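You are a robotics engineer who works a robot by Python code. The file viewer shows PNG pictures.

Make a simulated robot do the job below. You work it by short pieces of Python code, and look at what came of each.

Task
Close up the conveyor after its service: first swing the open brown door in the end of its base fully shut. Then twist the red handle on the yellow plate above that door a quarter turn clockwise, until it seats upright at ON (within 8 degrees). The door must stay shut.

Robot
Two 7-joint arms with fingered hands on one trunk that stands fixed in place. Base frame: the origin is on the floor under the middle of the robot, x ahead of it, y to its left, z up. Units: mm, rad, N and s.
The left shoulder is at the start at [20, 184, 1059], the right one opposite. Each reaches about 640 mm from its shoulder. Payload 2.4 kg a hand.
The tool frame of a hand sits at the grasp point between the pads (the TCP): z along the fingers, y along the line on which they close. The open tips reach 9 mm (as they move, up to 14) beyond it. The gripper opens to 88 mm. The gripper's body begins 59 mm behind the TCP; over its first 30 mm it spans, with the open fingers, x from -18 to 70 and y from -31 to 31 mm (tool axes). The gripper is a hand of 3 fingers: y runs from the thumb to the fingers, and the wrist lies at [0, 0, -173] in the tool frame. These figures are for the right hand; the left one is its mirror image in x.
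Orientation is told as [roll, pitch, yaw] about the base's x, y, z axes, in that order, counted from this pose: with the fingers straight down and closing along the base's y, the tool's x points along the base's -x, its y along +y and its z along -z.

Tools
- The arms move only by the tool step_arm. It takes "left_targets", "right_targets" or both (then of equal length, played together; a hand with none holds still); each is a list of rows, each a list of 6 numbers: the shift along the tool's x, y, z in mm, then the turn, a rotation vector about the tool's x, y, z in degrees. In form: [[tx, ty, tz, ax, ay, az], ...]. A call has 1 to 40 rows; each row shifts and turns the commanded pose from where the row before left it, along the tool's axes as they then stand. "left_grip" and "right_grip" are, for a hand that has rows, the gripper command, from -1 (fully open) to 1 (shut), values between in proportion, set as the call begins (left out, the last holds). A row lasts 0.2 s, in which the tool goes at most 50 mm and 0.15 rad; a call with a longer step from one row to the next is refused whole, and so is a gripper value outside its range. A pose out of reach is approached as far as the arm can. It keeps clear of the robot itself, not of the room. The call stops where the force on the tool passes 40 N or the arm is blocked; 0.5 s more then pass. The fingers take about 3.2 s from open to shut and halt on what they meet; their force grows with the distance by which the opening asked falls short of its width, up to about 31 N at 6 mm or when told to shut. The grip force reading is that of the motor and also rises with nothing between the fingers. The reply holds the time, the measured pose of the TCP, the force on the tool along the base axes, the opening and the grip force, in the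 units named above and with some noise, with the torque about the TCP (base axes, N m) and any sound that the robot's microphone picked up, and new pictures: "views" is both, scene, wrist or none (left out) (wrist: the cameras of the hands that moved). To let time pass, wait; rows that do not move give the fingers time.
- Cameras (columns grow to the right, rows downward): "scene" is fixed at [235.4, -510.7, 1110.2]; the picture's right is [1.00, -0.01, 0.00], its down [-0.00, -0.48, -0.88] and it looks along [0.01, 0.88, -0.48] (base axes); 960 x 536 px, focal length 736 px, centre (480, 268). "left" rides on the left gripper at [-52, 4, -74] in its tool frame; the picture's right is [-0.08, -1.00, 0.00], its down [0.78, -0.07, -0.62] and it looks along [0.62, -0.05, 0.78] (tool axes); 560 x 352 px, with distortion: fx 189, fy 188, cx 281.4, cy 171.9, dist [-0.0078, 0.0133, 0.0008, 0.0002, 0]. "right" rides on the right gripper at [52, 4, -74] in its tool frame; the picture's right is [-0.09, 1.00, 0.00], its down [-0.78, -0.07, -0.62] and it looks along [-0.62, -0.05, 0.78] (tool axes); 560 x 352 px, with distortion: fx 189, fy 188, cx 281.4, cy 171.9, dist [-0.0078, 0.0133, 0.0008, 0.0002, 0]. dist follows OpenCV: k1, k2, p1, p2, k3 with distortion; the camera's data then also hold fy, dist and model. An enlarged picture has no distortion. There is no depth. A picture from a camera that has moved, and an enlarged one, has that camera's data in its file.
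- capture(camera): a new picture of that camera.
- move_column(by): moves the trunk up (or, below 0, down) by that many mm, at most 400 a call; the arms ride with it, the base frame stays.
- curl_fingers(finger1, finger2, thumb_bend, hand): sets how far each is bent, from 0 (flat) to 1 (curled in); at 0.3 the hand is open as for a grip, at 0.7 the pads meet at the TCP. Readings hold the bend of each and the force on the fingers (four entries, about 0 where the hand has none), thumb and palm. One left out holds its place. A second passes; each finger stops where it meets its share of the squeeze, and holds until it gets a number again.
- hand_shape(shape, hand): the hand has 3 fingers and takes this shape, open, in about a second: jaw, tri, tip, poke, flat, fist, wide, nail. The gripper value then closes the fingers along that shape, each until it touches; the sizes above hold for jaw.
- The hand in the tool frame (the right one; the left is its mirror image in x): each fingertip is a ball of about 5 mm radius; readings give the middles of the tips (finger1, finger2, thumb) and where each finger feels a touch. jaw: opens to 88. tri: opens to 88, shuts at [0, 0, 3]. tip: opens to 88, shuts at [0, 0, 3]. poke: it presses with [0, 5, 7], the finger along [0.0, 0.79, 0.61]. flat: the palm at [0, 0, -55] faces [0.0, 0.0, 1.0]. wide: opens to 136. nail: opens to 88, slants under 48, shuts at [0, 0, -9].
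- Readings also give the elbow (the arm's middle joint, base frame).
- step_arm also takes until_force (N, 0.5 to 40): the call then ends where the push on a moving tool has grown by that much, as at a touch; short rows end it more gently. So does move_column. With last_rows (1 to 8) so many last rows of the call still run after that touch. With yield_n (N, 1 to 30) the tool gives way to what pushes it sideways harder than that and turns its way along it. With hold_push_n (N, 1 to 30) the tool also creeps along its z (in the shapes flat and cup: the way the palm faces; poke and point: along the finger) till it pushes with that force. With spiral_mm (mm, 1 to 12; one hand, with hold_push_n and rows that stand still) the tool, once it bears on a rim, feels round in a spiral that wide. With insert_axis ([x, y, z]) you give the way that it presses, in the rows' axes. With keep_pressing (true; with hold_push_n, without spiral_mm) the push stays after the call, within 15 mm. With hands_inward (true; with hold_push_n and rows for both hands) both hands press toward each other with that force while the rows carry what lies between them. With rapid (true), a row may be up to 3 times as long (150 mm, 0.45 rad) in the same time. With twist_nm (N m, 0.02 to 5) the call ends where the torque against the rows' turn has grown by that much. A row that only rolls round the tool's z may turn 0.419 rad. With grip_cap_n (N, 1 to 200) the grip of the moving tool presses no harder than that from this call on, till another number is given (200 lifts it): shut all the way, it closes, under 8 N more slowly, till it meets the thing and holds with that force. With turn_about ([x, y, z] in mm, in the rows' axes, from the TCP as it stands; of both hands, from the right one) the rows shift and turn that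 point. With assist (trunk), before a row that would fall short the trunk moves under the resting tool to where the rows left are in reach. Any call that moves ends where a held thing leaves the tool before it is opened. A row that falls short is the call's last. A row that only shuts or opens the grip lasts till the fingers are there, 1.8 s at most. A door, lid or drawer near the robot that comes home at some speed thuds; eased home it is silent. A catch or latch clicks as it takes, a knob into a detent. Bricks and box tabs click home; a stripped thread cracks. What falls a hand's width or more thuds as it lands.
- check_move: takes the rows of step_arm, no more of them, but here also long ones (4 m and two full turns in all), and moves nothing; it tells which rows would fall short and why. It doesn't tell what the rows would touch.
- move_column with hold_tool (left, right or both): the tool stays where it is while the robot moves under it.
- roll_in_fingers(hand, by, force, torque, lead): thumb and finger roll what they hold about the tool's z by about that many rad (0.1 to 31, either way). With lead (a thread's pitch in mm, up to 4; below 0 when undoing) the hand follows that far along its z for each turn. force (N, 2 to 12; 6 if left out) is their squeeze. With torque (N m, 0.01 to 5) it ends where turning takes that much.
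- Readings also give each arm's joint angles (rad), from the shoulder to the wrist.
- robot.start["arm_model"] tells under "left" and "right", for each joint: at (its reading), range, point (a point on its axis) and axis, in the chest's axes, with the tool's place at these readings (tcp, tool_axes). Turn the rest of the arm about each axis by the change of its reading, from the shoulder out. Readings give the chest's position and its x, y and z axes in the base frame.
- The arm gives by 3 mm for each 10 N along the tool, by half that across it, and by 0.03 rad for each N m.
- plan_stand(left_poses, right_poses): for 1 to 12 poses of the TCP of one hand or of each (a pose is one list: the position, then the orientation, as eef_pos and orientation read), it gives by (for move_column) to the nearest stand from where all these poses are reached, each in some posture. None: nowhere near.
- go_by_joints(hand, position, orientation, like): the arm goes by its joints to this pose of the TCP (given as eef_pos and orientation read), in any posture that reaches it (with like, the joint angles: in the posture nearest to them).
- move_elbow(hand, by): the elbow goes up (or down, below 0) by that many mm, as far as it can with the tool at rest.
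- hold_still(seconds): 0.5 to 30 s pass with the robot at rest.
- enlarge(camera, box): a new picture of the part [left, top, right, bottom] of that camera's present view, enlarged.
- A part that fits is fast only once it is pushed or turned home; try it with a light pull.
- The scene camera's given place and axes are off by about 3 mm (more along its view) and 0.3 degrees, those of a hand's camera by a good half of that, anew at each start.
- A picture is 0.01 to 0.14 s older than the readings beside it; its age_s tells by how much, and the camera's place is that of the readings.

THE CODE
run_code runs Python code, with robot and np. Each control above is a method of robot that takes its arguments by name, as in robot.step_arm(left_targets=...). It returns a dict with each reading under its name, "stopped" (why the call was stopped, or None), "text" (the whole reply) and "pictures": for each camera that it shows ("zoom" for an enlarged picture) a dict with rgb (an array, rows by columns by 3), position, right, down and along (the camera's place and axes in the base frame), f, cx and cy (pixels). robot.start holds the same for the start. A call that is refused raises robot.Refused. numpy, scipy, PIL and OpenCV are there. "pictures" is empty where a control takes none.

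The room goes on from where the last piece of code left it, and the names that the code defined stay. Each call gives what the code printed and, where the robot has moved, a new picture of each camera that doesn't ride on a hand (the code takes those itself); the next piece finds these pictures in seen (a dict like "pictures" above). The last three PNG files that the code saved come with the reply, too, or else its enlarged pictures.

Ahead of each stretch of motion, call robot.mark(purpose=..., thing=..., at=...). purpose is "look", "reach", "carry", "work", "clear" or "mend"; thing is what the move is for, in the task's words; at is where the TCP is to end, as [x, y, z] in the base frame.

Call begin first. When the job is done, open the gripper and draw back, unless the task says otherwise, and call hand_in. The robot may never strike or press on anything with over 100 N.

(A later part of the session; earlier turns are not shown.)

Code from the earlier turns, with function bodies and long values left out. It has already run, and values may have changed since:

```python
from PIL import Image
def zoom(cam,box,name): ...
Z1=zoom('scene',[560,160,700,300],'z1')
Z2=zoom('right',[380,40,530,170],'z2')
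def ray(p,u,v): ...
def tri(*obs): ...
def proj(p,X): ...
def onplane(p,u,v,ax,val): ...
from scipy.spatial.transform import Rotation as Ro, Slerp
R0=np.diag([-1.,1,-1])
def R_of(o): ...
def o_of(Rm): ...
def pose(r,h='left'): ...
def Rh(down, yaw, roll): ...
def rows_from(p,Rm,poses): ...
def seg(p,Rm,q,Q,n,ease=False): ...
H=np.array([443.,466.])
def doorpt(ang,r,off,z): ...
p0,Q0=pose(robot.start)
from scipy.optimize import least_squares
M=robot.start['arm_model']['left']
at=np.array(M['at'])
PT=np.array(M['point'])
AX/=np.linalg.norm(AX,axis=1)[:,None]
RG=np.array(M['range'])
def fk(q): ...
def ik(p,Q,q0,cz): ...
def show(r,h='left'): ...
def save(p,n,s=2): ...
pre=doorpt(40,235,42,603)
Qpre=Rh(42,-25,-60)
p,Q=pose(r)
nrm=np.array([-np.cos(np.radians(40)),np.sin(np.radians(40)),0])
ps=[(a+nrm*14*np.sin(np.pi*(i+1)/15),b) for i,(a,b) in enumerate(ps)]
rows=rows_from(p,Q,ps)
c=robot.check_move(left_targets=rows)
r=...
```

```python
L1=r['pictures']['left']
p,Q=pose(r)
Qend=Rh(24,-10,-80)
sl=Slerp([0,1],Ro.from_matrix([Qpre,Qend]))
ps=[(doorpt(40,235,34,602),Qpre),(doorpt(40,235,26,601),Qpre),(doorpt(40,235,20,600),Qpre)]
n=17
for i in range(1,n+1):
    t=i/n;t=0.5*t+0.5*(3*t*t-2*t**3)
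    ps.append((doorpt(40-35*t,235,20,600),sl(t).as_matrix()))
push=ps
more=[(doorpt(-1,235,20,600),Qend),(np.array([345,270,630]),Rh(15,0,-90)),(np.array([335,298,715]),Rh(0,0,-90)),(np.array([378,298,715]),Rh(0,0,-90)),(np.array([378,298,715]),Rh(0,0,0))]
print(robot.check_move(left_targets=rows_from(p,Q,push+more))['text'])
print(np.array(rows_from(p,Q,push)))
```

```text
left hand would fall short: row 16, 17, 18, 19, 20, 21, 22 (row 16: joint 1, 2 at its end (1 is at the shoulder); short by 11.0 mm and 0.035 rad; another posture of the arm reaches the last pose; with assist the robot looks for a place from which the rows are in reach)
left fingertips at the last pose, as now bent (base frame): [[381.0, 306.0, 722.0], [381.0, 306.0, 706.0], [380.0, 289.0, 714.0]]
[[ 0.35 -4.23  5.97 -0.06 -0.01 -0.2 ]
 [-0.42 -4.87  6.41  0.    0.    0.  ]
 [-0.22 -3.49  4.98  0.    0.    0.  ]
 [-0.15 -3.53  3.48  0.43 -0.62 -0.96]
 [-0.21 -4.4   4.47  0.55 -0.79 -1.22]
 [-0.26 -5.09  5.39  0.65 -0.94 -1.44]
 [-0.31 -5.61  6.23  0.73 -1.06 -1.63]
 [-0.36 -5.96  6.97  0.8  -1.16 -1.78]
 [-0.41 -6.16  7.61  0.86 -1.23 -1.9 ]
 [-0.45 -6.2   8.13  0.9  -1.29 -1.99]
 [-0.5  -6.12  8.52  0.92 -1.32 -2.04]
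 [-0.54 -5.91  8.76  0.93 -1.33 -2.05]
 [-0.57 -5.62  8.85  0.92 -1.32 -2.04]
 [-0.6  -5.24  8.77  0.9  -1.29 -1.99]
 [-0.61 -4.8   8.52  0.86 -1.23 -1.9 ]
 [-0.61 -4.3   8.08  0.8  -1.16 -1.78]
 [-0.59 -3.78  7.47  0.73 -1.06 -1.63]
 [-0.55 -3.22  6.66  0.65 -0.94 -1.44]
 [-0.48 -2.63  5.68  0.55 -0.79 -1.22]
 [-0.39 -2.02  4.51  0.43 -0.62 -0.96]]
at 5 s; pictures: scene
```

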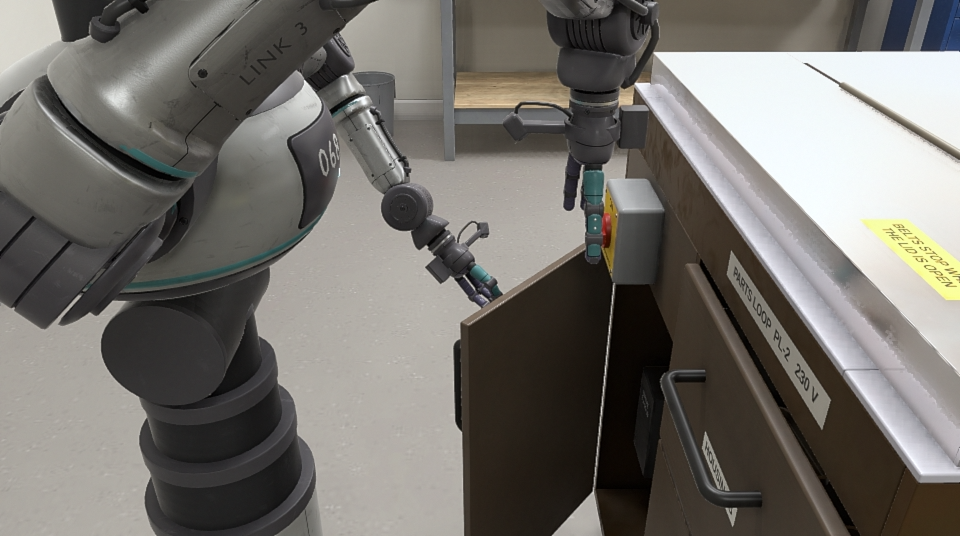

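```python
def mkpush(Qend,zend=600,rend=235,n=17):
    sl=Slerp([0,1],Ro.from_matrix([Qpre,Qend]))
    ps=[(doorpt(40,235,34,602),Qpre),(doorpt(40,235,26,601),Qpre),(doorpt(40,235,20,600),Qpre)]
    for i in range(1,n+1):
        t=i/n;t=0.5*t+0.5*(3*t*t-2*t**3)
        ps.append((doorpt(40-35*t,235+(rend-235)*t,20,600+(zend-600)*t),sl(t).as_matrix()))
    return ps
for d,y,ro in [(24,-10,-60),(24,-10,-30),(24,-10,0),(30,-25,-60),(30,0,-60),(30,10,-45),(35,-10,-60),(20,-30,-60),(15,0,-90),(30,-30,-90)]:
    Qe=Rh(d,y,ro)
    more=[(doorpt(-1,235,20,600),Qe),(np.array([345,270,630]),Rh(15,0,-90)),(np.array([335,298,715]),Rh(0,0,-90)),(np.array([378,298,715]),Rh(0,0,-90)),(np.array([378,298,715]),Rh(0,0,0))]
    print((d,y,ro),robot.check_move(left_targets=rows_from(p,Q,mkpush(Qe)+more))['text'].split('\n')[0])
```

```text
(24, -10, -60) left hand would fall short: row 16, 17, 18, 19, 20, 21, 22 (row 16: joint 1, 2 at its end (1 is at the shoulder); short by 11.0 mm and 0.017 rad; another posture of the arm reaches the last pose; with assist the robot looks for a place from which the rows are in reach)
(24, -10, -30) left hand would fall short: row 16, 17, 18, 19, 20, 21, 22 (row 16: joint 1, 2 at its end (1 is at the shoulder); short by 11.0 mm and 0.035 rad; another posture of the arm reaches the last pose; with assist the robot looks for a place from which the rows are in reach)
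(24, -10, 0) left hand would fall short: row 16, 17, 18, 19, 20, 21, 22 (row 16: joint 1, 2 at its end (1 is at the shoulder); short by 11.0 mm and 0.07 rad; another posture of the arm reaches the last pose; with assist the robot looks for a place from which the rows are in reach)
(30, -25, -60) left hand would fall short: row 14, 15, 16, 17, 18, 19, 20, 21, 22 (row 14: joint 1, 2 at its end (1 is at the shoulder); short by 3.0 mm and 0.0 rad; another posture of the arm reaches the last pose; with assist the robot looks for a place from which the rows are in reach)
(30, 0, -60) left hand would fall short: row 15, 16, 17, 18, 19, 20, 21, 22 (row 15: joint 1, 2 at its end (1 is at the shoulder); short by 6.0 mm and 0.017 rad; another posture of the arm reaches the last pose; with assist the robot looks for a place from which the rows are in reach)
(30, 10, -45) left hand would fall short: row 15, 16, 17, 18, 19, 20, 21, 22 (row 15: joint 1, 2 at its end (1 is at the shoulder); short by 10.0 mm and 0.035 rad; another posture of the arm reaches the last pose; with assist the robot looks for a place from which the rows are in reach)
(35, -10, -60) left hand would fall short: row 15, 16, 17, 18, 19, 20, 21, 22 (row 15: joint 1, 2 at its end (1 is at the shoulder); short by 10.0 mm and 0.017 rad; another posture of the arm reaches the last pose; with assist the robot looks for a place from which the rows are in reach)
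(20, -30, -60) left hand would fall short: row 14, 15, 16, 17, 18, 19, 20, 21, 22 (row 14: joint 1, 2 at its end (1 is at the shoulder); short by 3.0 mm and 0.0 rad; another posture of the arm reaches the last pose; with assist the robot looks for a place from which the rows are in reach)
(15, 0, -90) left hand would fall short: row 16, 17, 18, 19, 20, 21, 22 (row 16: joint 1, 2 at its end (1 is at the shoulder); short by 10.0 mm and 0.052 rad; another posture of the arm reaches the last pose; with assist the robot looks for a place from which the rows are in reach)
(30, -30, -90) left hand would fall short: row 14, 15, 16, 17, 18, 19, 20, 21, 22, 23, 24, 25 (row 14: joint 1, 2 at its end (1 is at the shoulder); short by 9.0 mm and 0.035 rad; another posture of the arm reaches the last pose; with assist the robot looks for a place from which the rows are in reach)
at 5 s; pictures: scene
```

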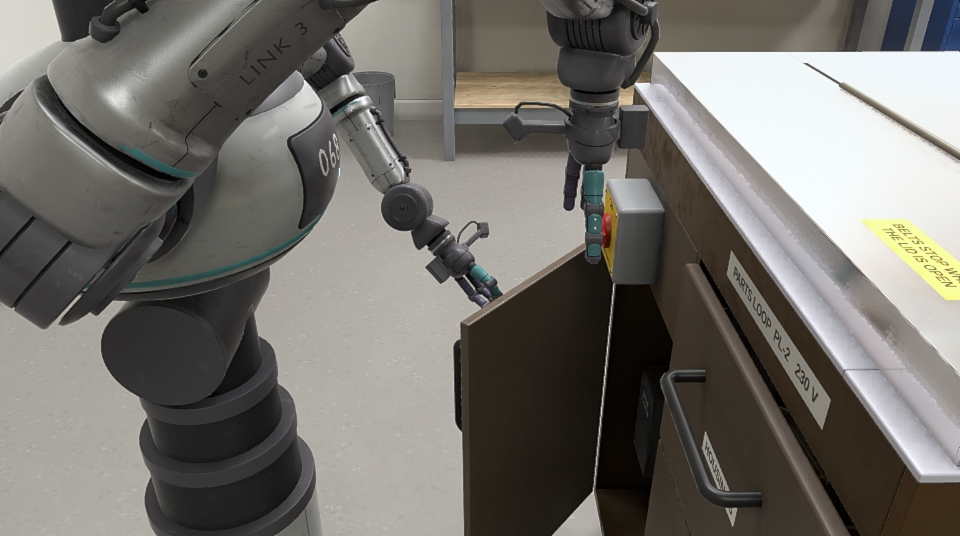

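```python
qc=np.array(r['left_joint angles']);cz=958.
def ikj(p,Q,q0,cz,j,val):
    def f(q):
        a,b,_=fk(q)
        return np.r_[(a+[0,0,cz]-p),200*Ro.from_matrix(b.T@Q).as_rotvec(),200*(q[j]-val),0.2*(q-q0)]
    s=least_squares(f,np.clip(q0,RG[:,0]+1e-4,RG[:,1]-1e-4),bounds=(RG[:,0],RG[:,1]))
    return s.x,np.linalg.norm(s.fun[:7])
q=qc.copy();fam={}
for v in np.arange(2.9,0.5,-0.2):
    q,e=ikj(p,Q,q,cz,0,v);fam[round(v,1)]=q.copy();print(q,round(e,1),fk(q)[2][3]+[0,0,cz])
```

```text
[ 2.9   1.73 -0.77  1.81 -1.59  0.18  2.15] 0.0 [ 24.82 417.54 899.79]
[ 2.7   1.78 -0.52  1.81 -1.66  0.12  2.17] 0.0 [ 13.98 415.63 892.68]
[ 2.5   1.93 -0.18  1.81 -1.35 -0.06  1.74] 0.0 [-12.79 406.29 871.6 ]
[ 2.33  1.96 -0.    1.87 -1.56 -0.09  1.91] 15.4 [-28.39 405.2  876.17]
[ 2.11  1.64 -0.    1.92 -1.49  0.19  2.08] 26.4 [ 19.24 422.83 927.37]
[ 1.87  1.28 -0.    1.89 -1.36  0.52  2.22] 20.9 [ 93.08 413.33 953.31]
[ 1.69  1.08 -0.    1.83 -1.29  0.76  2.31] 5.6 [134.47 395.33 945.31]
[ 1.5   1.32  0.38  1.81 -1.41  0.52  2.22] 0.0 [ 87.19 413.33 929.01]
[ 1.3   1.39  0.65  1.81 -1.45  0.43  2.19] 0.0 [ 69.75 416.87 922.64]
[ 1.1   1.43  0.88  1.81 -1.47  0.38  2.18] 0.0 [ 60.63 418.03 918.78]
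[ 0.9   1.44  1.11  1.81 -1.49  0.35  2.17] 0.0 [ 54.34 418.54 915.89]
[ 0.7   1.45  1.33  1.81 -1.5   0.32  2.16] 0.0 [ 49.31 418.78 913.46]
at 5 s; pictures: none, as the robot has not moved
```

```python
from scipy.interpolate import PchipInterpolator as PC
def mk2(mid,end,km=5,n=17):
    # hand turns to 'mid' by row km, then on to 'end'
    pts=[doorpt(40,235,36,602),doorpt(40,235,30,602),doorpt(40,235,25,601),doorpt(40,235,20,600)]
    for i in range(1,n+1):
        t=i/n;t=0.5*t+0.5*(3*t*t-2*t**3)
        pts.append(doorpt(40-35*t,235,20,600))
    N=len(pts)
    f=PC([0,km,N],np.array([(42,-25,-60),mid,end],float))
    return [(a,Rh(*f(i+1))) for i,a in enumerate(pts)]
for mid in [(30,-5,-70),(30,5,-70),(25,0,-70),(20,-5,-70),(20,5,-70),(40,5,-70),(15,0,-70),(35,15,-70)]:
  for km in (5,8):
    end=(22,0,-80);Qe=Rh(*end)
    more=[(doorpt(-1,235,20,600),Qe),(np.array([345,270,630]),Rh(15,0,-90)),(np.array([335,298,715]),Rh(0,0,-90)),(np.array([378,298,715]),Rh(0,0,-90)),(np.array([378,298,715]),Rh(0,0,0))]
    print(mid,km,robot.check_move(left_targets=rows_from(p,Q,mk2(mid,end,km)+more))['text'].split('\n')[0][:170])
for v in (1.5,1.3,1.1,0.9):
    print(v,[ (fk(qc+(fam[v]-qc)*t)[0]+[0,0,cz]-p).round(0) for t in (0.25,0.5,0.75)])
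```

```text
(30, -5, -70) 5 left hand would fall short: row 16, 17, 18, 19, 20, 21, 22, 23 (row 16: joint 1, 2 at its end (1 is at the shoulder); short by 4.0 mm and 0.0 rad; another posture of the 
(30, -5, -70) 8 left hand would fall short: row 16, 17, 18, 19, 20, 21, 22, 23 (row 16: joint 1, 2 at its end (1 is at the shoulder); short by 4.0 mm and 0.0 rad; another posture of the 
(30, 5, -70) 5 left hand would fall short: row 16, 17, 18, 19, 20, 21, 22, 23 (row 16: joint 1, 2 at its end (1 is at the shoulder); short by 8.0 mm and 0.0 rad; another posture of the 
(30, 5, -70) 8 left hand would fall short: row 16, 17, 18, 19, 20, 21, 22, 23 (row 16: joint 1, 2 at its end (1 is at the shoulder); short by 9.0 mm and 0.017 rad; another posture of th
(25, 0, -70) 5 left hand would fall short: row 16, 17, 18, 19, 20, 21, 22, 23 (row 16: joint 1, 2 at its end (1 is at the shoulder); short by 5.0 mm and 0.0 rad; another posture of the 
(25, 0, -70) 8 left hand would fall short: row 16, 17, 18, 19, 20, 21, 22, 23 (row 16: joint 1, 2 at its end (1 is at the shoulder); short by 4.0 mm and 0.0 rad; another posture of the 
(20, -5, -70) 5 left hand would fall short: row 16, 17, 18, 19, 20, 21, 22, 23 (row 16: joint 1, 2 at its end (1 is at the shoulder); short by 5.0 mm and 0.0 rad; another posture of the 
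(20, -5, -70) 8 left hand would fall short: row 16, 17, 18, 19, 20, 21, 22, 23 (row 16: joint 1, 2 at its end (1 is at the shoulder); short by 4.0 mm and 0.0 rad; another posture of the 
(20, 5, -70) 5 left hand would fall short: row 16, 17, 18, 19, 20, 21, 22, 23 (row 16: joint 1, 2 at its end (1 is at the shoulder); short by 8.0 mm and 0.0 rad; another posture of the 
(20, 5, -70) 8 left hand would fall short: row 16, 17, 18, 19, 20, 21, 22, 23 (row 16: joint 1, 2 at its end (1 is at the shoulder); short by 9.0 mm and 0.017 rad; another posture of th
(40, 5, -70) 5 left hand would fall short: row 16, 17, 18, 19, 20, 21, 22, 23 (row 16: joint 1, 2 at its end (1 is at the shoulder); short by 11.0 mm and 0.017 rad; another posture of t
(40, 5, -70) 8 left hand would fall short: row 15, 16, 17, 18, 19, 20, 21, 22, 23 (row 15: joint 1, 2 at its end (1 is at the shoulder); short by 3.0 mm and 0.0 rad; another posture of 
(15, 0, -70) 5 left hand would fall short: row 16, 17, 18, 19, 20, 21, 22, 23 (row 16: joint 1, 2 at its end (1 is at the shoulder); short by 7.0 mm and 0.0 rad; another posture of the 
(15, 0, -70) 8 left hand would fall short: row 16, 17, 18, 19, 20, 21, 22, 23 (row 16: joint 1, 2 at its end (1 is at the shoulder); short by 7.0 mm and 0.017 rad; another posture of th
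(35, 15, -70) 5 left hand would fall short: row 15, 16, 17, 18, 19, 20, 21, 22, 23 (row 15: joint 1, 2 at its end (1 is at the shoulder); short by 11.0 mm and 0.017 rad; another posture 
(35, 15, -70) 8 left hand would fall short: row 15, 16, 17, 18, 19, 20, 21, 22, 23 (row 15: joint 1, 2 at its end (1 is at the shoulder); short by 13.0 mm and 0.017 rad; another posture 
1.5 [array([-12.,  38.,   9.]), array([-10.,  52.,  17.]), array([-3., 38., 15.])]
1.3 [array([-11.,  35.,   8.]), array([-9., 48., 15.]), array([-3., 34., 13.])]
1.1 [array([-10.,  35.,   8.]), array([-9., 47., 15.]), array([-2., 33., 13.])]
0.9 [array([-10.,  36.,   9.]), array([-8., 47., 16.]), array([-1., 32., 13.])]
at 5 s; pictures: scene
```

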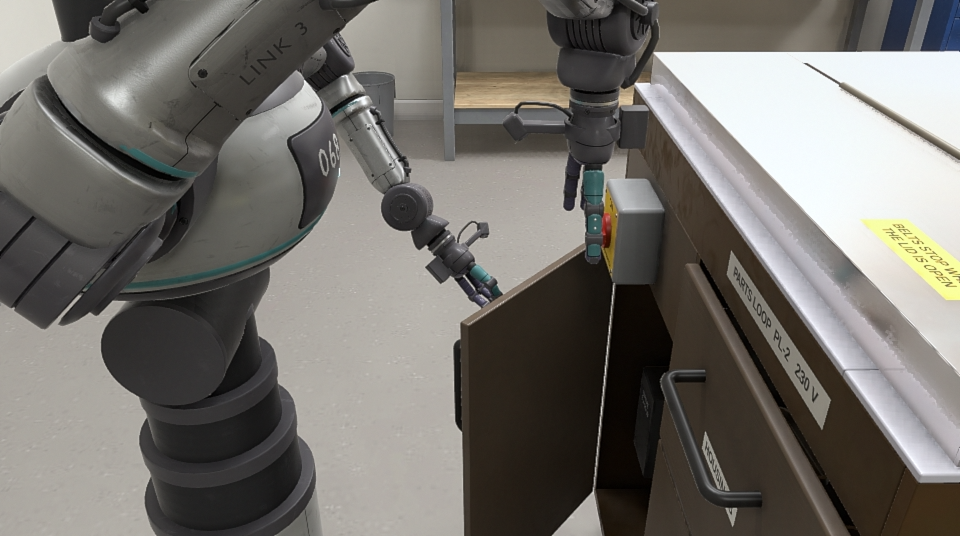

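```python
pre2=doorpt(40,235,31,601);Qpre=Rh(38,-22,-63)
qt,e=ikj(pre2,Qpre,fam[1.3],cz,0,1.25);print(qt,e)
dev=[(fk(qc+(qt-qc)*t)[0]+[0,0,cz]-[*H,0])@nrm for t in np.linspace(0,1,9)];print(np.array(dev))
robot.mark(purpose='reach',thing='open brown door',at=[float(x) for x in pre2])
r=robot.go_by_joints(hand='left',position=[float(x) for x in pre2],orientation=[float(x) for x in o_of(Qpre)],like=[float(x) for x in qt]);show(r)
p,Q=pose(r)
Qend=Rh(24,-10,-80)
sl=Slerp([0,1],Ro.from_matrix([Qpre,Qend]))
push=[(doorpt(40,235,26,601),Qpre),(doorpt(40,235,20,600),Qpre)]
n=17
for i in range(1,n+1):
    t=i/n;t=0.5*t+0.5*(3*t*t-2*t**3)
    push.append((doorpt(40-35*t,235,20,600),sl(t).as_matrix()))
more=[(doorpt(-1,235,20,600),Qend),(np.array([345,270,630]),Rh(15,0,-90)),(np.array([335,298,715]),Rh(0,0,-90)),(np.array([378,298,715]),Rh(0,0,-90)),(np.array([378,298,715]),Rh(0,0,0))]
print(robot.check_move(left_targets=rows_from(p,Q,push+more))['text'])
```

```text
[ 1.25  1.32  0.63  1.8  -1.35  0.59  2.21] 0.00012262434704389313
[42.2  61.8  74.94 80.71 79.23 71.59 59.58 45.34 31.  ]
stopped None
time_s 8.2
left_eef_pos [268.5, 305.5, 601.6]
left_orientation [-0.851, -0.366, 0.883]
left_ft_force [0.4, 0.7, 0.2]
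left_ft_torque [-0.02, -0.02, -0.03]
left_grip_width 1.2
left_finger_force 0.1
left_finger forces [0.0, 0.0, 0.1, 0.0, 0.0, 0.0]
left_joint angles [1.258, 1.318, 0.618, 1.796, -1.347, 0.597, 2.213]
left_elbow [84.2, 411.3, 915.5]
chest position [0.7, 0.6, 958.5]
every row is in reach
left fingertips at the last pose, as now bent (base frame): [[382.0, 304.0, 722.0], [382.0, 304.0, 706.0], [381.0, 291.0, 714.0]]
at 8 s; pictures: scene
```

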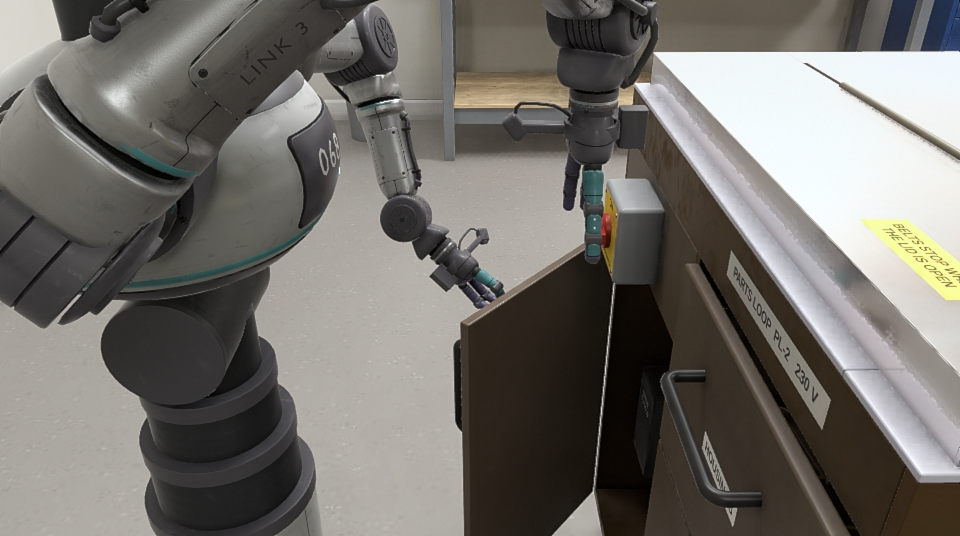

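```python
robot.mark(purpose='work',thing='open brown door',at=[float(x) for x in doorpt(0,235,18,600)])
r=robot.step_arm(left_targets=rows_from(p,Q,push),views='wrist');show(r)
print(r['left_fingertips'])
L2=r['pictures']['left'];save(L2,'L')
R2=robot.capture(camera='right')['pictures']['right'];save(R2,'R')
```

```text
stopped None
time_s 12.6
left_eef_pos [402.4, 233.1, 598.1]
left_orientation [-1.144, -0.156, 1.325]
left_ft_force [-0.4, -0.3, -0.6]
left_ft_torque [-0.04, 0.02, 0.01]
left_grip_width 1.1
left_finger_force 0.0
left_finger forces [0.0, 0.0, 0.1, 0.0, 0.0, 0.1]
left_joint angles [1.091, 0.815, 0.897, 1.482, -0.838, 0.85, 2.386]
left_elbow [168.9, 344.1, 861.8]
chest position [0.8, 0.5, 958.5]
left joints allow a turn about the tool's z of [6.283, -1.745]
[[-7.5, 5.7, 4.0], [8.0, 6.0, 4.1], [-0.4, -6.6, 2.7]]
at 13 s; pictures: scene, L.png, R.png
```

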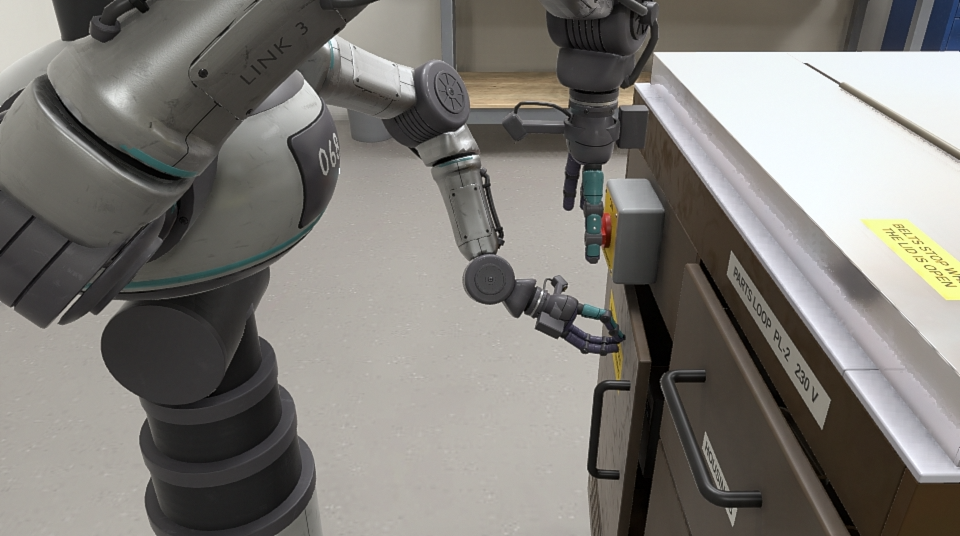

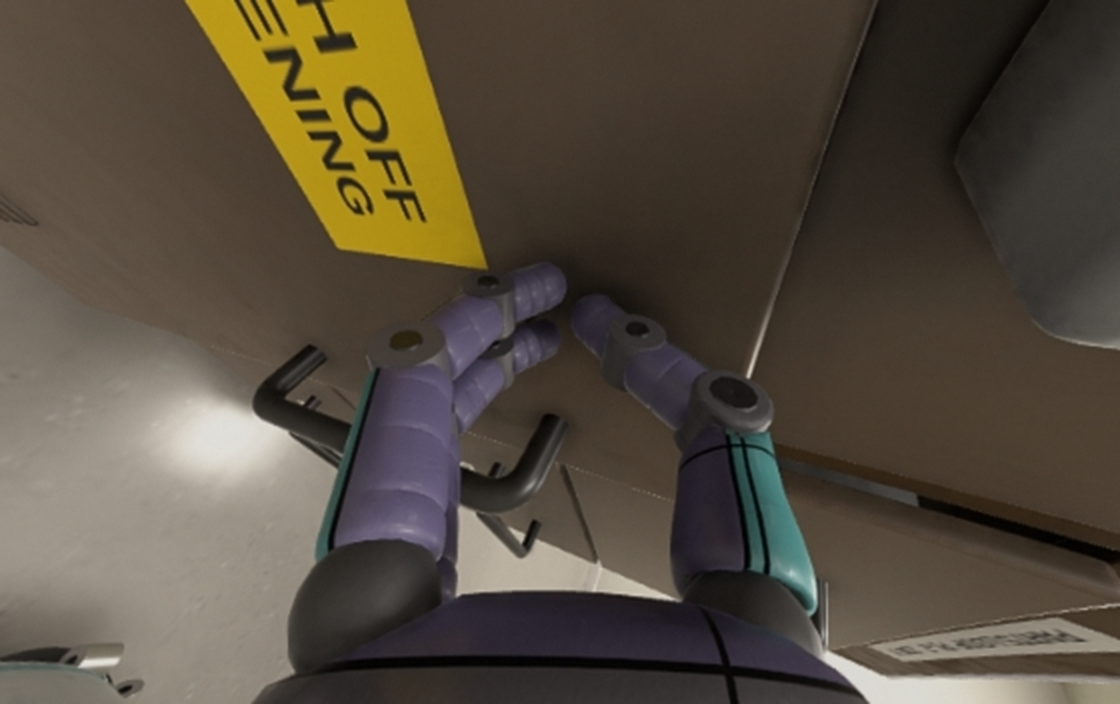

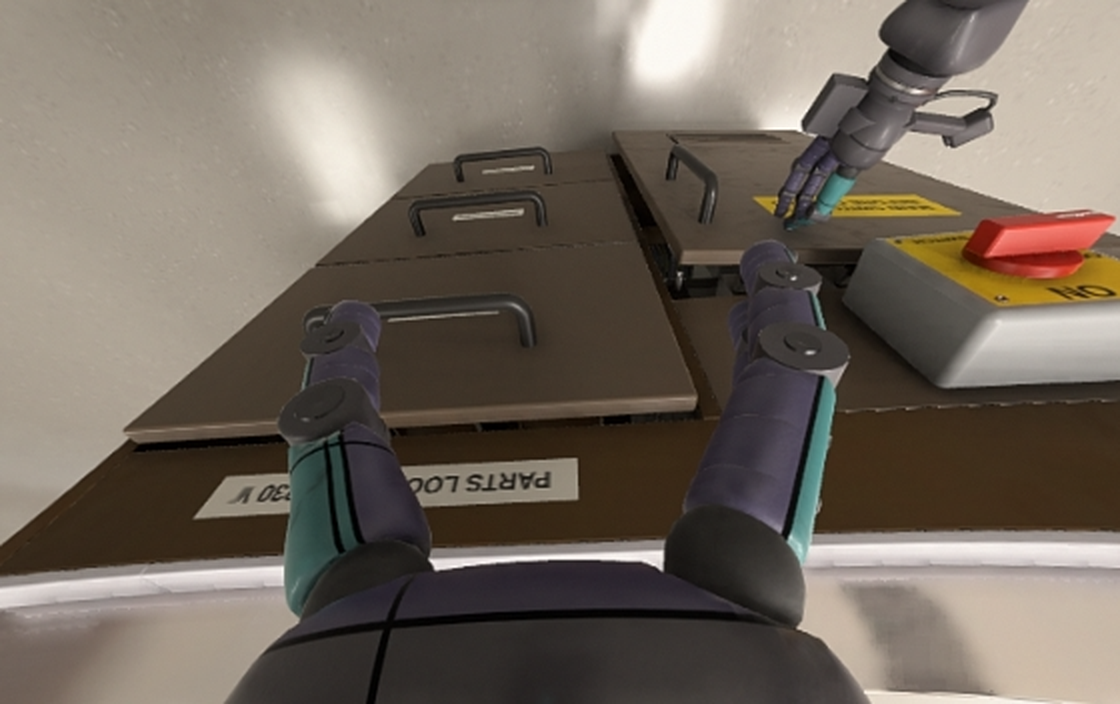

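```python
p,Q=pose(r)
xs=np.cumsum([3]*5+[2]*4+[1.2]*11)
ps=[(p+[x,-0.04*x,0],Q) for x in xs]
r=robot.step_arm(left_targets=rows_from(p,Q,ps),until_force=12,views='wrist');show(r)
print(r['left_fingertips'])
Z9=zoom('right',[300,90,460,210],'z9')
Z10=zoom('scene',[580,280,720,420],'z10')
```

```text
stopped stopped in row 14 (left hand): the force on the tool changed by as much as was asked; the commanded pose now lies on the row's line, as far along as the tool got
time_s 15.9
left_eef_pos [422.8, 233.5, 598.1]
left_orientation [-1.143, -0.155, 1.324]
left_ft_force [-7.3, 1.1, -0.8]
left_ft_torque [0.01, 0.02, 0.0]
left_grip_width 0.7
left_finger_force 0.0
left_finger forces [0.0, 0.0, 0.0, 0.0, 6.9, 0.0]
left_joint angles [1.101, 0.764, 0.909, 1.381, -0.831, 0.784, 2.428]
left_elbow [179.8, 335.6, 861.2]
chest position [0.6, 0.7, 958.4]
left joints allow a turn about the tool's z of [6.283, -2.094]
heard click, click
stopped in row 14 (left hand) the force on the tool changed by as much as was asked; the commanded pose now lies on the row's line, as far along as the tool got
[[-7.4, 6.7, 2.6], [8.0, 6.0, 4.1], [0.4, -4.6, 2.6]]
z9 (350, 560, 3) {'position': array([269.4,  43.9, 918.9]), 'right': array([ 0.08,  1.  , -0.  ]), 'down': array([ 0.78, -0.06,  0.62]), 'along': array([ 0.62, -0.05, -0.78]), 'f': 547.8, 'cx': -4.8, 'cy': 239.0, 'age_s': 0.04}
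z10 (536, 960, 3) {'position': array([ 235.4, -510.7, 1110.2]), 'right': array([ 1.  , -0.01,  0.  ]), 'down': array([-0.  , -0.48, -0.88]), 'along': array([ 0.01,  0.88, -0.48]), 'f': 2819.1, 'cx': -170.9, 'cy': -45.9, 'age_s': 0.104}
at 16 s; pictures: scene, z9.png, z10.png
```

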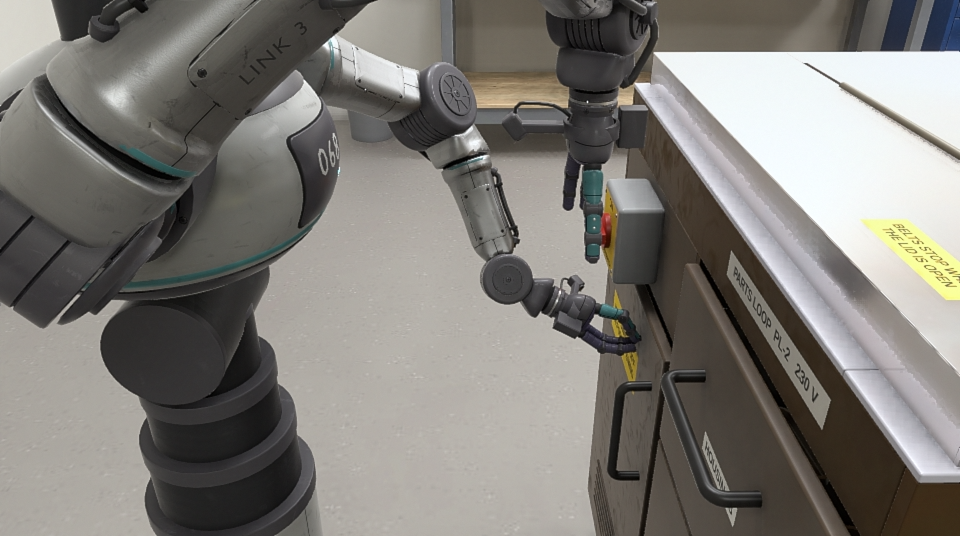

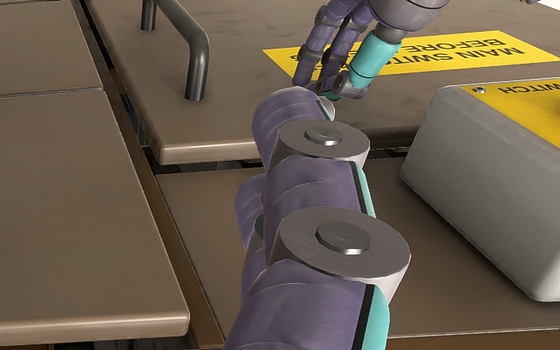

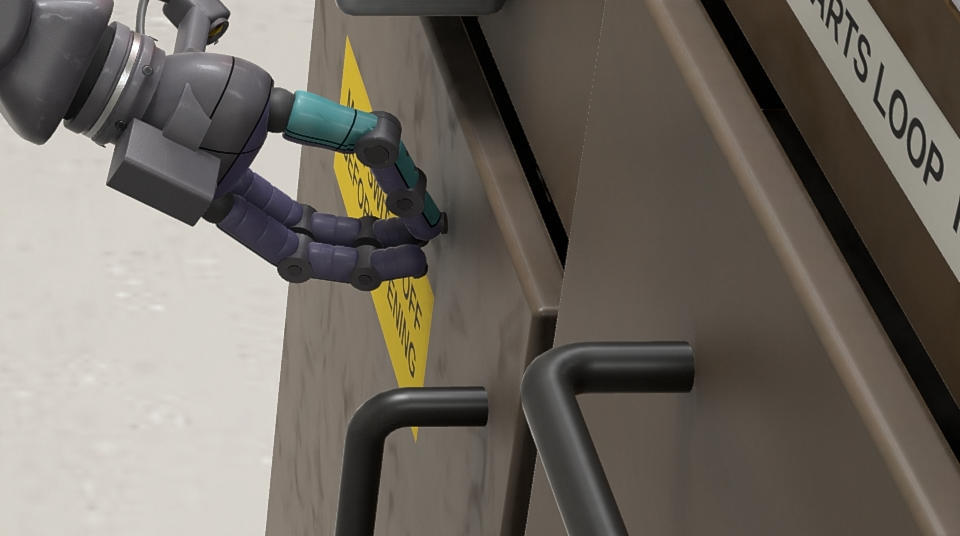

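```python
print('door outer',onplane(Z10,419,18,2,641),onplane(Z10,533,312,2,641))
print('door inner',onplane(Z10,463,18,2,641),onplane(Z10,562,268,2,641))
print('panel bottom',onplane(Z10,476,18,2,644),onplane(Z10,567,236,2,644))
print('drawer top outer',onplane(Z10,648,0,2,771),onplane(Z10,948,530,2,771))
print('R: door corner',onplane(Z9,160,147,2,641),onplane(Z9,255,141,2,641),onplane(Z9,412,130,2,641),'drawer',onplane(Z9,187,316,2,771),onplane(Z9,5,330,2,771))
Za=zoom('scene',[570,420,700,536],'za')
Zb=zoom('right',[260,50,400,170],'zb')
Zc=zoom('right',[430,90,560,200],'zc')
```

```text
door outer [436.5 296.2 641. ] [437.3 132.1 641. ]
door inner [451.1 296.1 641. ] [450.4 153.2 641. ]
panel bottom [454. 291. 644.] [454.2 165.  644. ]
drawer top outer [438.  81. 771.] [ 441.8 -113.3  771. ]
R: door corner [430.2 124.5 641. ] [430.8 177.8 641. ] [431.  263.7 641. ] drawer [430.6 104.8 771. ] [432.8  33.9 771. ]
za (536, 960, 3) {'position': array([ 235.4, -510.7, 1110.2]), 'right': array([ 1.  , -0.01,  0.  ]), 'down': array([-0.  , -0.48, -0.88]), 'along': array([ 0.01,  0.88, -0.48]), 'f': 3402.3, 'cx': -236.2, 'cy': -702.3, 'age_s': 0.104}
zb (350, 560, 3) {'position': array([269.4,  43.9, 918.9]), 'right': array([ 0.08,  1.  , -0.  ]), 'down': array([ 0.78, -0.06,  0.62]), 'along': array([ 0.62, -0.05, -0.78]), 'f': 547.0, 'cx': 139.1, 'cy': 355.4, 'age_s': 0.04}
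zc (350, 560, 3) {'position': array([269.4,  43.9, 918.9]), 'right': array([ 0.08,  1.  , -0.  ]), 'down': array([ 0.78, -0.06,  0.62]), 'along': array([ 0.62, -0.05, -0.78]), 'f': 599.1, 'cx': -356.1, 'cy': 260.6, 'age_s': 0.04}
at 16 s; pictures: za.png, zb.png, zc.png
```

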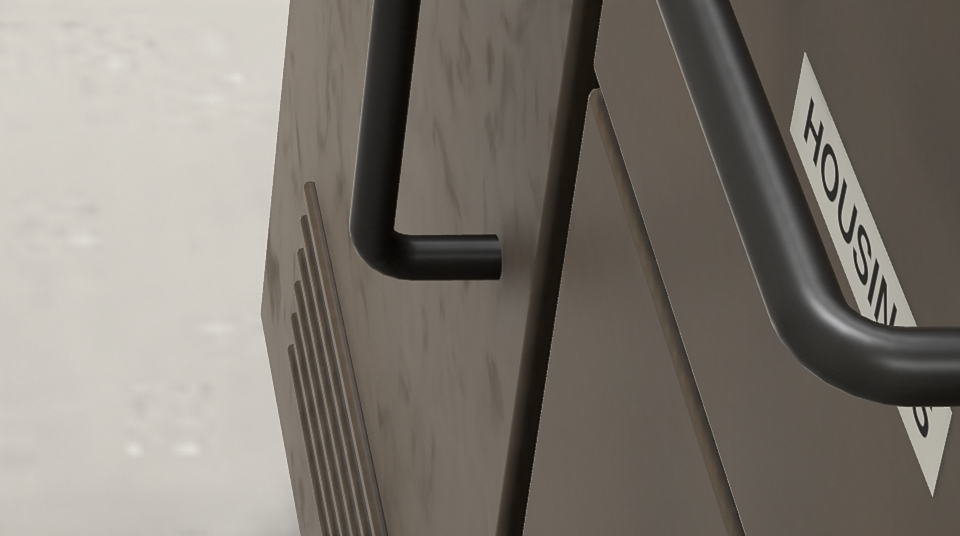

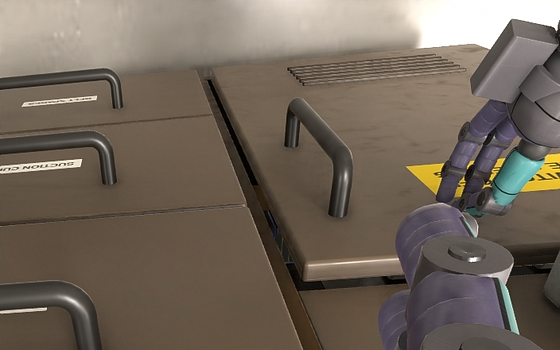

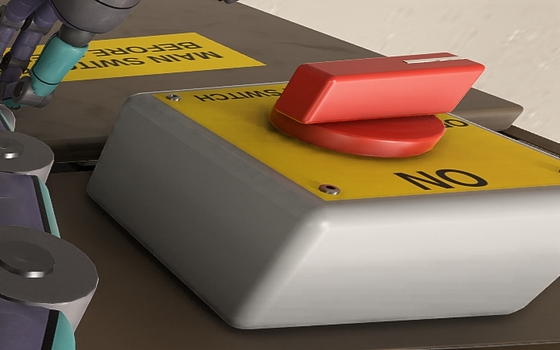

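```python
print('screw top right',tri((Zc,329,189),(Z2,237,197)),tri((Zc,329,189),(Z2,237,197),(Z1,428,213)))
print('screw bot right',tri((Zc,173,98),(Z2,165,155)),tri((Zc,173,98),(Z2,165,155),(Z1,406,427)))
p,Q=pose(r)
Qs=Rh(0,0,-90);goal=np.array([338.,298,715])
c1=p+[-75,10,5];c2=np.array([318.,290,670])
n=14;sl=Slerp([0,1],Ro.from_matrix([Q,Qs]));ps=[]
for i in range(1,n+1):
    t=i/n;t=0.5*t+0.5*(3*t*t-2*t**3)
    ps.append(((1-t)**3*p+3*(1-t)**2*t*c1+3*(1-t)*t*t*c2+t**3*goal,sl(t).as_matrix()))
print(np.array([a for a,b in ps]))
rows=rows_from(p,Q,ps)
c=robot.check_move(left_targets=rows_from(p,Q,ps+[(np.array([378,298,715]),Qs),(np.array([378,298,715]),Rh(0,0,5))]));print(c['text'])
if 'every row is in reach' in c:
    robot.mark(purpose='reach',thing='red handle on the yellow plate',at=[376,298,715])
    r=robot.step_arm(left_targets=rows,left_grip=0.1,views='wrist');show(r);print(r['left_fingertips'])
    L3=r['pictures']['left'];save(L3,'L')
    u,v=proj(L3,[385,298,715]);print(u,v)
    Zd=zoom('left',[int(u-110),max(0,int(v-90)),int(u+110),int(v+70)],'zd')
    Ze=zoom('right',[300,40,560,210],'ze')
```

```text
screw top right (array([395.1, 265.8, 744.8]), [0.4, 0.4]) (array([394.9, 262.5, 749.8]), [2.7, 2.2, 4.6])
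screw bot right (array([395.8, 266.6, 667.8]), [0.5, 0.5]) (array([393.8, 260. , 678.1]), [2.8, 2.1, 4.4])
[[413.38 234.99 599.08]
 [401.83 237.48 601.33]
 [389.18 241.17 605.34]
 [376.36 246.11 611.42]
 [364.24 252.19 619.64]
 [353.54 259.13 629.83]
 [344.77 266.5  641.55]
 [338.26 273.83 654.22]
 [334.1  280.62 667.16]
 [332.16 286.49 679.67]
 [332.13 291.17 691.14]
 [333.52 294.56 701.05]
 [335.7  296.76 709.08]
 [338.   298.   715.  ]]
every row is in reach
left fingertips at the last pose, as now bent (base frame): [[383.0, 303.0, 725.0], [384.0, 304.0, 709.0], [382.0, 292.0, 716.0]]
stopped None
time_s 19.1
left_eef_pos [339.6, 297.3, 714.8]
left_orientation [-1.571, -0.004, 1.573]
left_ft_force [-0.2, -0.2, -0.6]
left_ft_torque [0.0, 0.02, 0.0]
left_grip_width 39.5
left_finger_force 0.0
left_finger forces [0.0, 0.1, 0.0, 0.1, 0.0, 0.0]
left_joint angles [1.105, 1.236, 0.899, 1.93, -1.136, 1.314, 2.505]
left_elbow [100.8, 401.1, 899.2]
chest position [0.8, 0.5, 958.5]
left joints allow a turn about the tool's z of [6.109, -0.524]
[[-8.1, 24.4, 3.9], [7.8, 25.5, 4.0], [0.1, -26.0, 2.6]]
278.3652429648573 122.27210355161122
zd (350, 560, 3) {'position': array([265.7, 350. , 713. ]), 'right': array([0.  , 0.08, 1.  ]), 'down': array([-0.62, -0.78,  0.06]), 'along': array([ 0.78, -0.62,  0.05]), 'f': 410.7, 'cx': 287.4, 'cy': 306.0, 'age_s': 0.022}
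ze (350, 560, 3) {'position': array([269.5,  43.9, 918.8]), 'right': array([ 0.08,  1.  , -0.  ]), 'down': array([ 0.78, -0.06,  0.62]), 'along': array([ 0.62, -0.05, -0.78]), 'f': 386.5, 'cx': -12.8, 'cy': 271.7, 'age_s': 0.015}
at 19 s; pictures: scene, L.png, zd.png, ze.png
```

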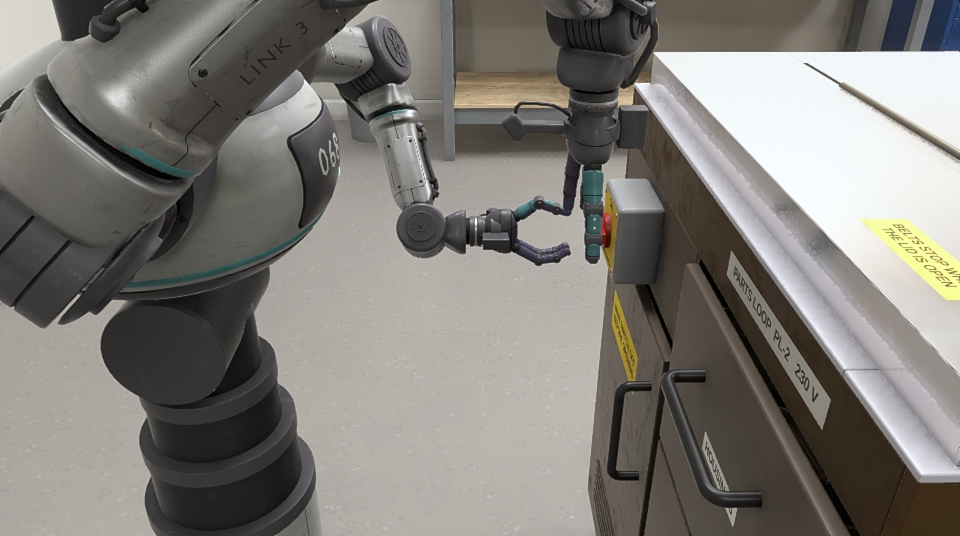

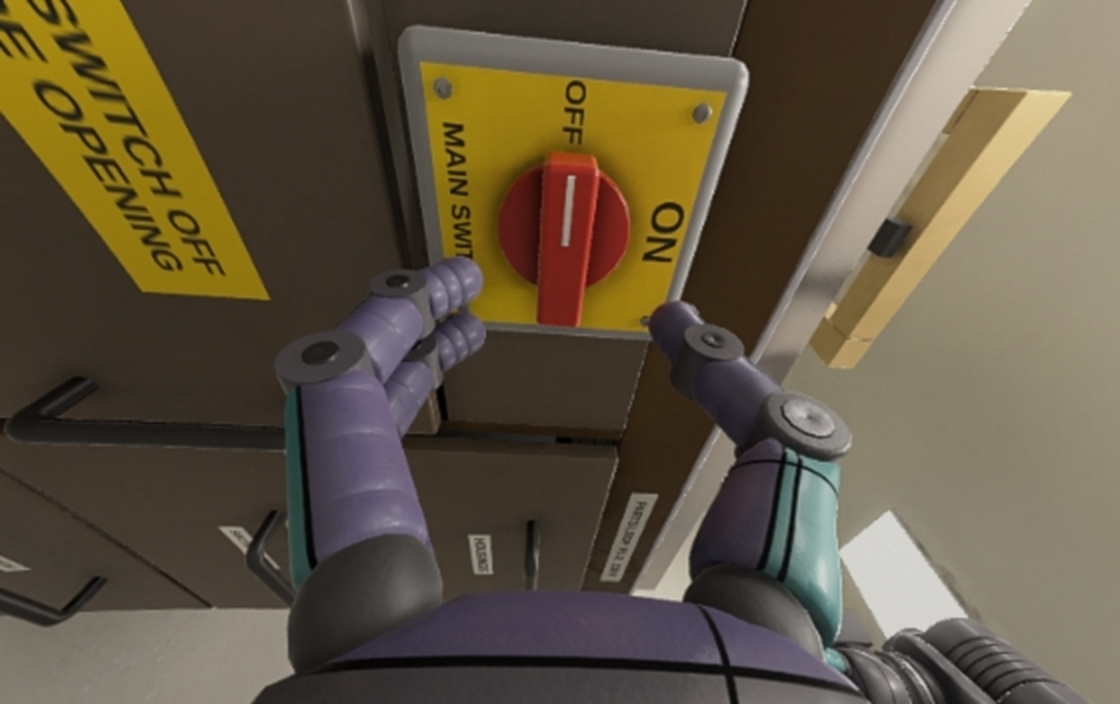

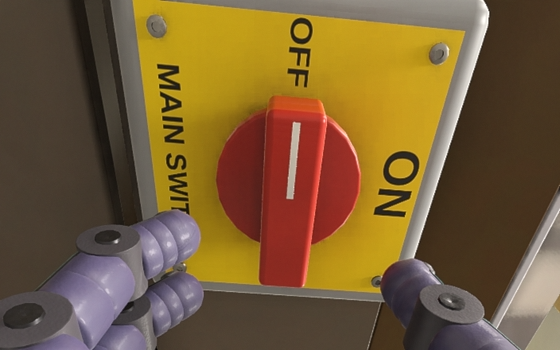

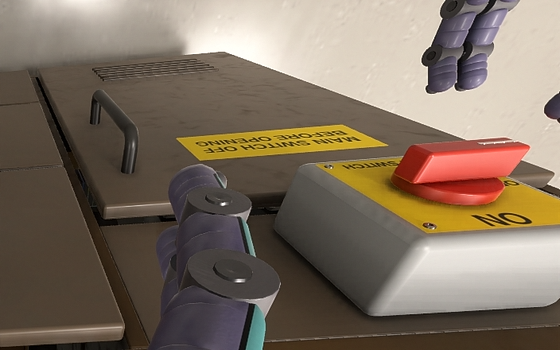

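```python
print('TR',tri((Zd,376.5,282),(Zc,329,189)),tri((Zd,376.5,282),(Z2,237,197)),tri((Zd,376.5,282),(Z1,428,213)))
print('TL',tri((Zd,440,53),(Z2,381,186)),tri((Zd,440,53),(Z1,389,119)))
print('BR',tri((Zd,181,268),(Zc,173,98)))
print('handle front top right',tri((Zd,305,287),(Zc,334,77)),tri((Zd,305,287),(Z1,332,287)))
print('handle front top left',tri((Zd,325,114),(Zc,485,66)),tri((Zd,325,114),(Z1,314,221)))
print('mark in',tri((Zd,290,199),(Zc,405,60)),'out',tri((Zd,297,122),(Zc,462,57)))
for x in (390,392,394):
    P=[onplane(Zd,*uv,0,x) for uv in [(376.5,282),(440,53),(156,26),(181,268)]];print(x,P,np.mean(P,0))
for x in (365,367,369):
    P=[onplane(Zd,*uv,0,x) for uv in [(305,288),(326,114),(266,109),(259,284)]];print(x,P,np.mean(P,0))
print([onplane(Zd,*uv,0,386) for uv in [(216,176),(361,180)]])
```

```text
TR (array([392.8, 262. , 751.2]), [2.8, 2.8]) (array([392.4, 262.5, 752.2]), [1.9, 1.9]) (array([397.9, 260.3, 754.6]), [0.5, 0.5])
TL (array([391.7, 336.9, 752.5]), [2.1, 2.1]) (array([397.7, 337. , 754.2]), [2.0, 2.0])
BR (array([393.9, 261.1, 677.6]), [3.0, 3.0])
handle front top right (array([368.2, 274.3, 721.6]), [3.4, 3.4]) (array([373.1, 273. , 723.9]), [0.9, 0.9])
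handle front top left (array([368.1, 324.5, 720.7]), [3.5, 3.5]) (array([374.4, 324.6, 723. ]), [1.3, 1.3])
mark in (array([367. , 303.4, 714.4]), [3.4, 3.4]) out (array([367.3, 322.5, 714.4]), [3.4, 3.4])
390 [array([390. , 265.8, 752.6]), array([390. , 338.5, 753.5]), array([390. , 338.6, 680.8]), array([390. , 266.3, 681.2])] [390.   302.3  717.02]
392 [array([392. , 264.5, 753.2]), array([392. , 338.3, 754.2]), array([392. , 338.4, 680.2]), array([392. , 264.9, 680.6])] [392.   301.52 717.05]
394 [array([394. , 263.1, 753.8]), array([394. , 338.1, 754.8]), array([394. , 338.2, 679.7]), array([394. , 263.6, 680.1])] [394.   300.75 717.1 ]
365 [array([365. , 278.9, 723.8]), array([365. , 327.3, 723.4]), array([365. , 327.2, 709.9]), array([365. , 279.3, 710.1])] [365.   303.18 716.8 ]
367 [array([367. , 277.5, 724. ]), array([367. , 326.8, 723.7]), array([367. , 326.8, 709.9]), array([367. , 277.8, 710.1])] [367.   302.22 716.92]
369 [array([369. , 276. , 724.3]), array([369. , 326.4, 723.9]), array([369. , 326.3, 709.8]), array([369. , 276.4, 710. ])] [369.   301.27 717.  ]
[array([386. , 302.8, 695.3]), array([386. , 305. , 738.7])]
at 19 s; pictures: none, as the robot has not moved
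```

```python
p,Q=pose(r)
G=np.array([374.,300.5,716.7])
r=robot.step_arm(left_targets=rows_from(p,Q,seg(p,Q,G,Qs,6,ease=True)),left_grip=0.3,until_force=6);show(r)
if r['stopped'] is None:
    r=robot.step_arm(left_targets=[[0]*6],left_grip=1,views='wrist');print(r['text'])
    L4=r['pictures']['left'];save(L4,'L')
    Zf=zoom('right',[430,70,560,180],'zf')
```

```text
stopped None
time_s 21.1
left_eef_pos [375.0, 300.3, 718.8]
left_orientation [-1.578, 0.004, 1.57]
left_ft_force [-0.8, -0.1, 0.0]
left_ft_torque [-0.01, 0.01, -0.01]
left_grip_width 30.7
left_finger_force 0.1
left_finger forces [0.0, 0.1, 0.0, 0.1, 0.0, 0.1]
left_joint angles [1.154, 1.173, 0.93, 1.822, -1.075, 1.237, 2.548]
left_elbow [113.5, 398.6, 897.5]
chest position [0.8, 0.6, 958.5]
left joints allow a turn about the tool's z of [6.283, -0.524]
time_s: 23.2
left_eef_pos: [374.8, 301.8, 719.2]
left_orientation: [-1.574, 0.004, 1.573]
left_ft_force: [2.8, 1.2, 1.7]
left_mean force: [0.36, 0.12, -0.29]
left_ft_torque: [0.01, 0.03, 0.0]
left_grip_width: 10.6
left_finger_force: 31.1
left_shape: jaw
left_bend: [0.64, 0.63, 0.68]
left_finger forces: [13.9, 14.4, 0.0, 0.0, 30.1, 0.0]
left_fingertips: [[-8.2, 12.3, 2.9], [8.1, 13.1, 2.8], [-0.8, -5.7, 2.2]]
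left_touch: [[-7.6, 11.5, 2.1], [7.9, 11.3, 3.3], [-1.1, -5.1, 2.7]]
left_joint angles: [1.157, 1.173, 0.93, 1.822, -1.073, 1.232, 2.545]
left_elbow: [113.5, 398.6, 897.5]
right_eef_pos: [322.8, 40.3, 845.9]
right_orientation: [0.0, -0.001, 0.0]
right_ft_force: [-0.2, 0.8, 0.3]
right_mean force: [-0.11, -0.06, -0.08]
right_ft_torque: [0.02, 0.0, 0.0]
right_grip_width: 88.1
right_finger_force: 0.1
right_shape: jaw
right_bend: [0.3, 0.3, 0.3]
right_finger forces: [0.0, 0.1, 0.0, 0.0, 0.1, 0.0]
right_fingertips: [[8.2, 49.4, 4.0], [-8.3, 49.4, 3.2], [0.0, -49.5, 2.9]]
right_joint angles: [2.33, -0.173, 0.822, 1.433, -0.539, -1.068, -0.571]
right_elbow: [201.8, -123.6, 1106.1]
left joints allow a turn about the tool's z of: [6.283, -0.524]
trunk travel left (down, up): [-172.0, 658.0]
chest position: [0.9, 0.5, 958.5]
chest axes: [[1.0, -0.0001, -0.0003], [0.0001, 1.0, -0.0001], [0.0003, 0.0001, 1.0]]
zf (350, 560, 3) {'position': array([269.7,  43.9, 918.7]), 'right': array([ 0.08,  1.  , -0.  ]), 'down': array([ 0.78, -0.06,  0.62]), 'along': array([ 0.62, -0.05, -0.78]), 'f': 600.0, 'cx': -357.4, 'cy': 324.4, 'age_s': 0.019}
at 23 s; pictures: scene, L.png, zf.png
```

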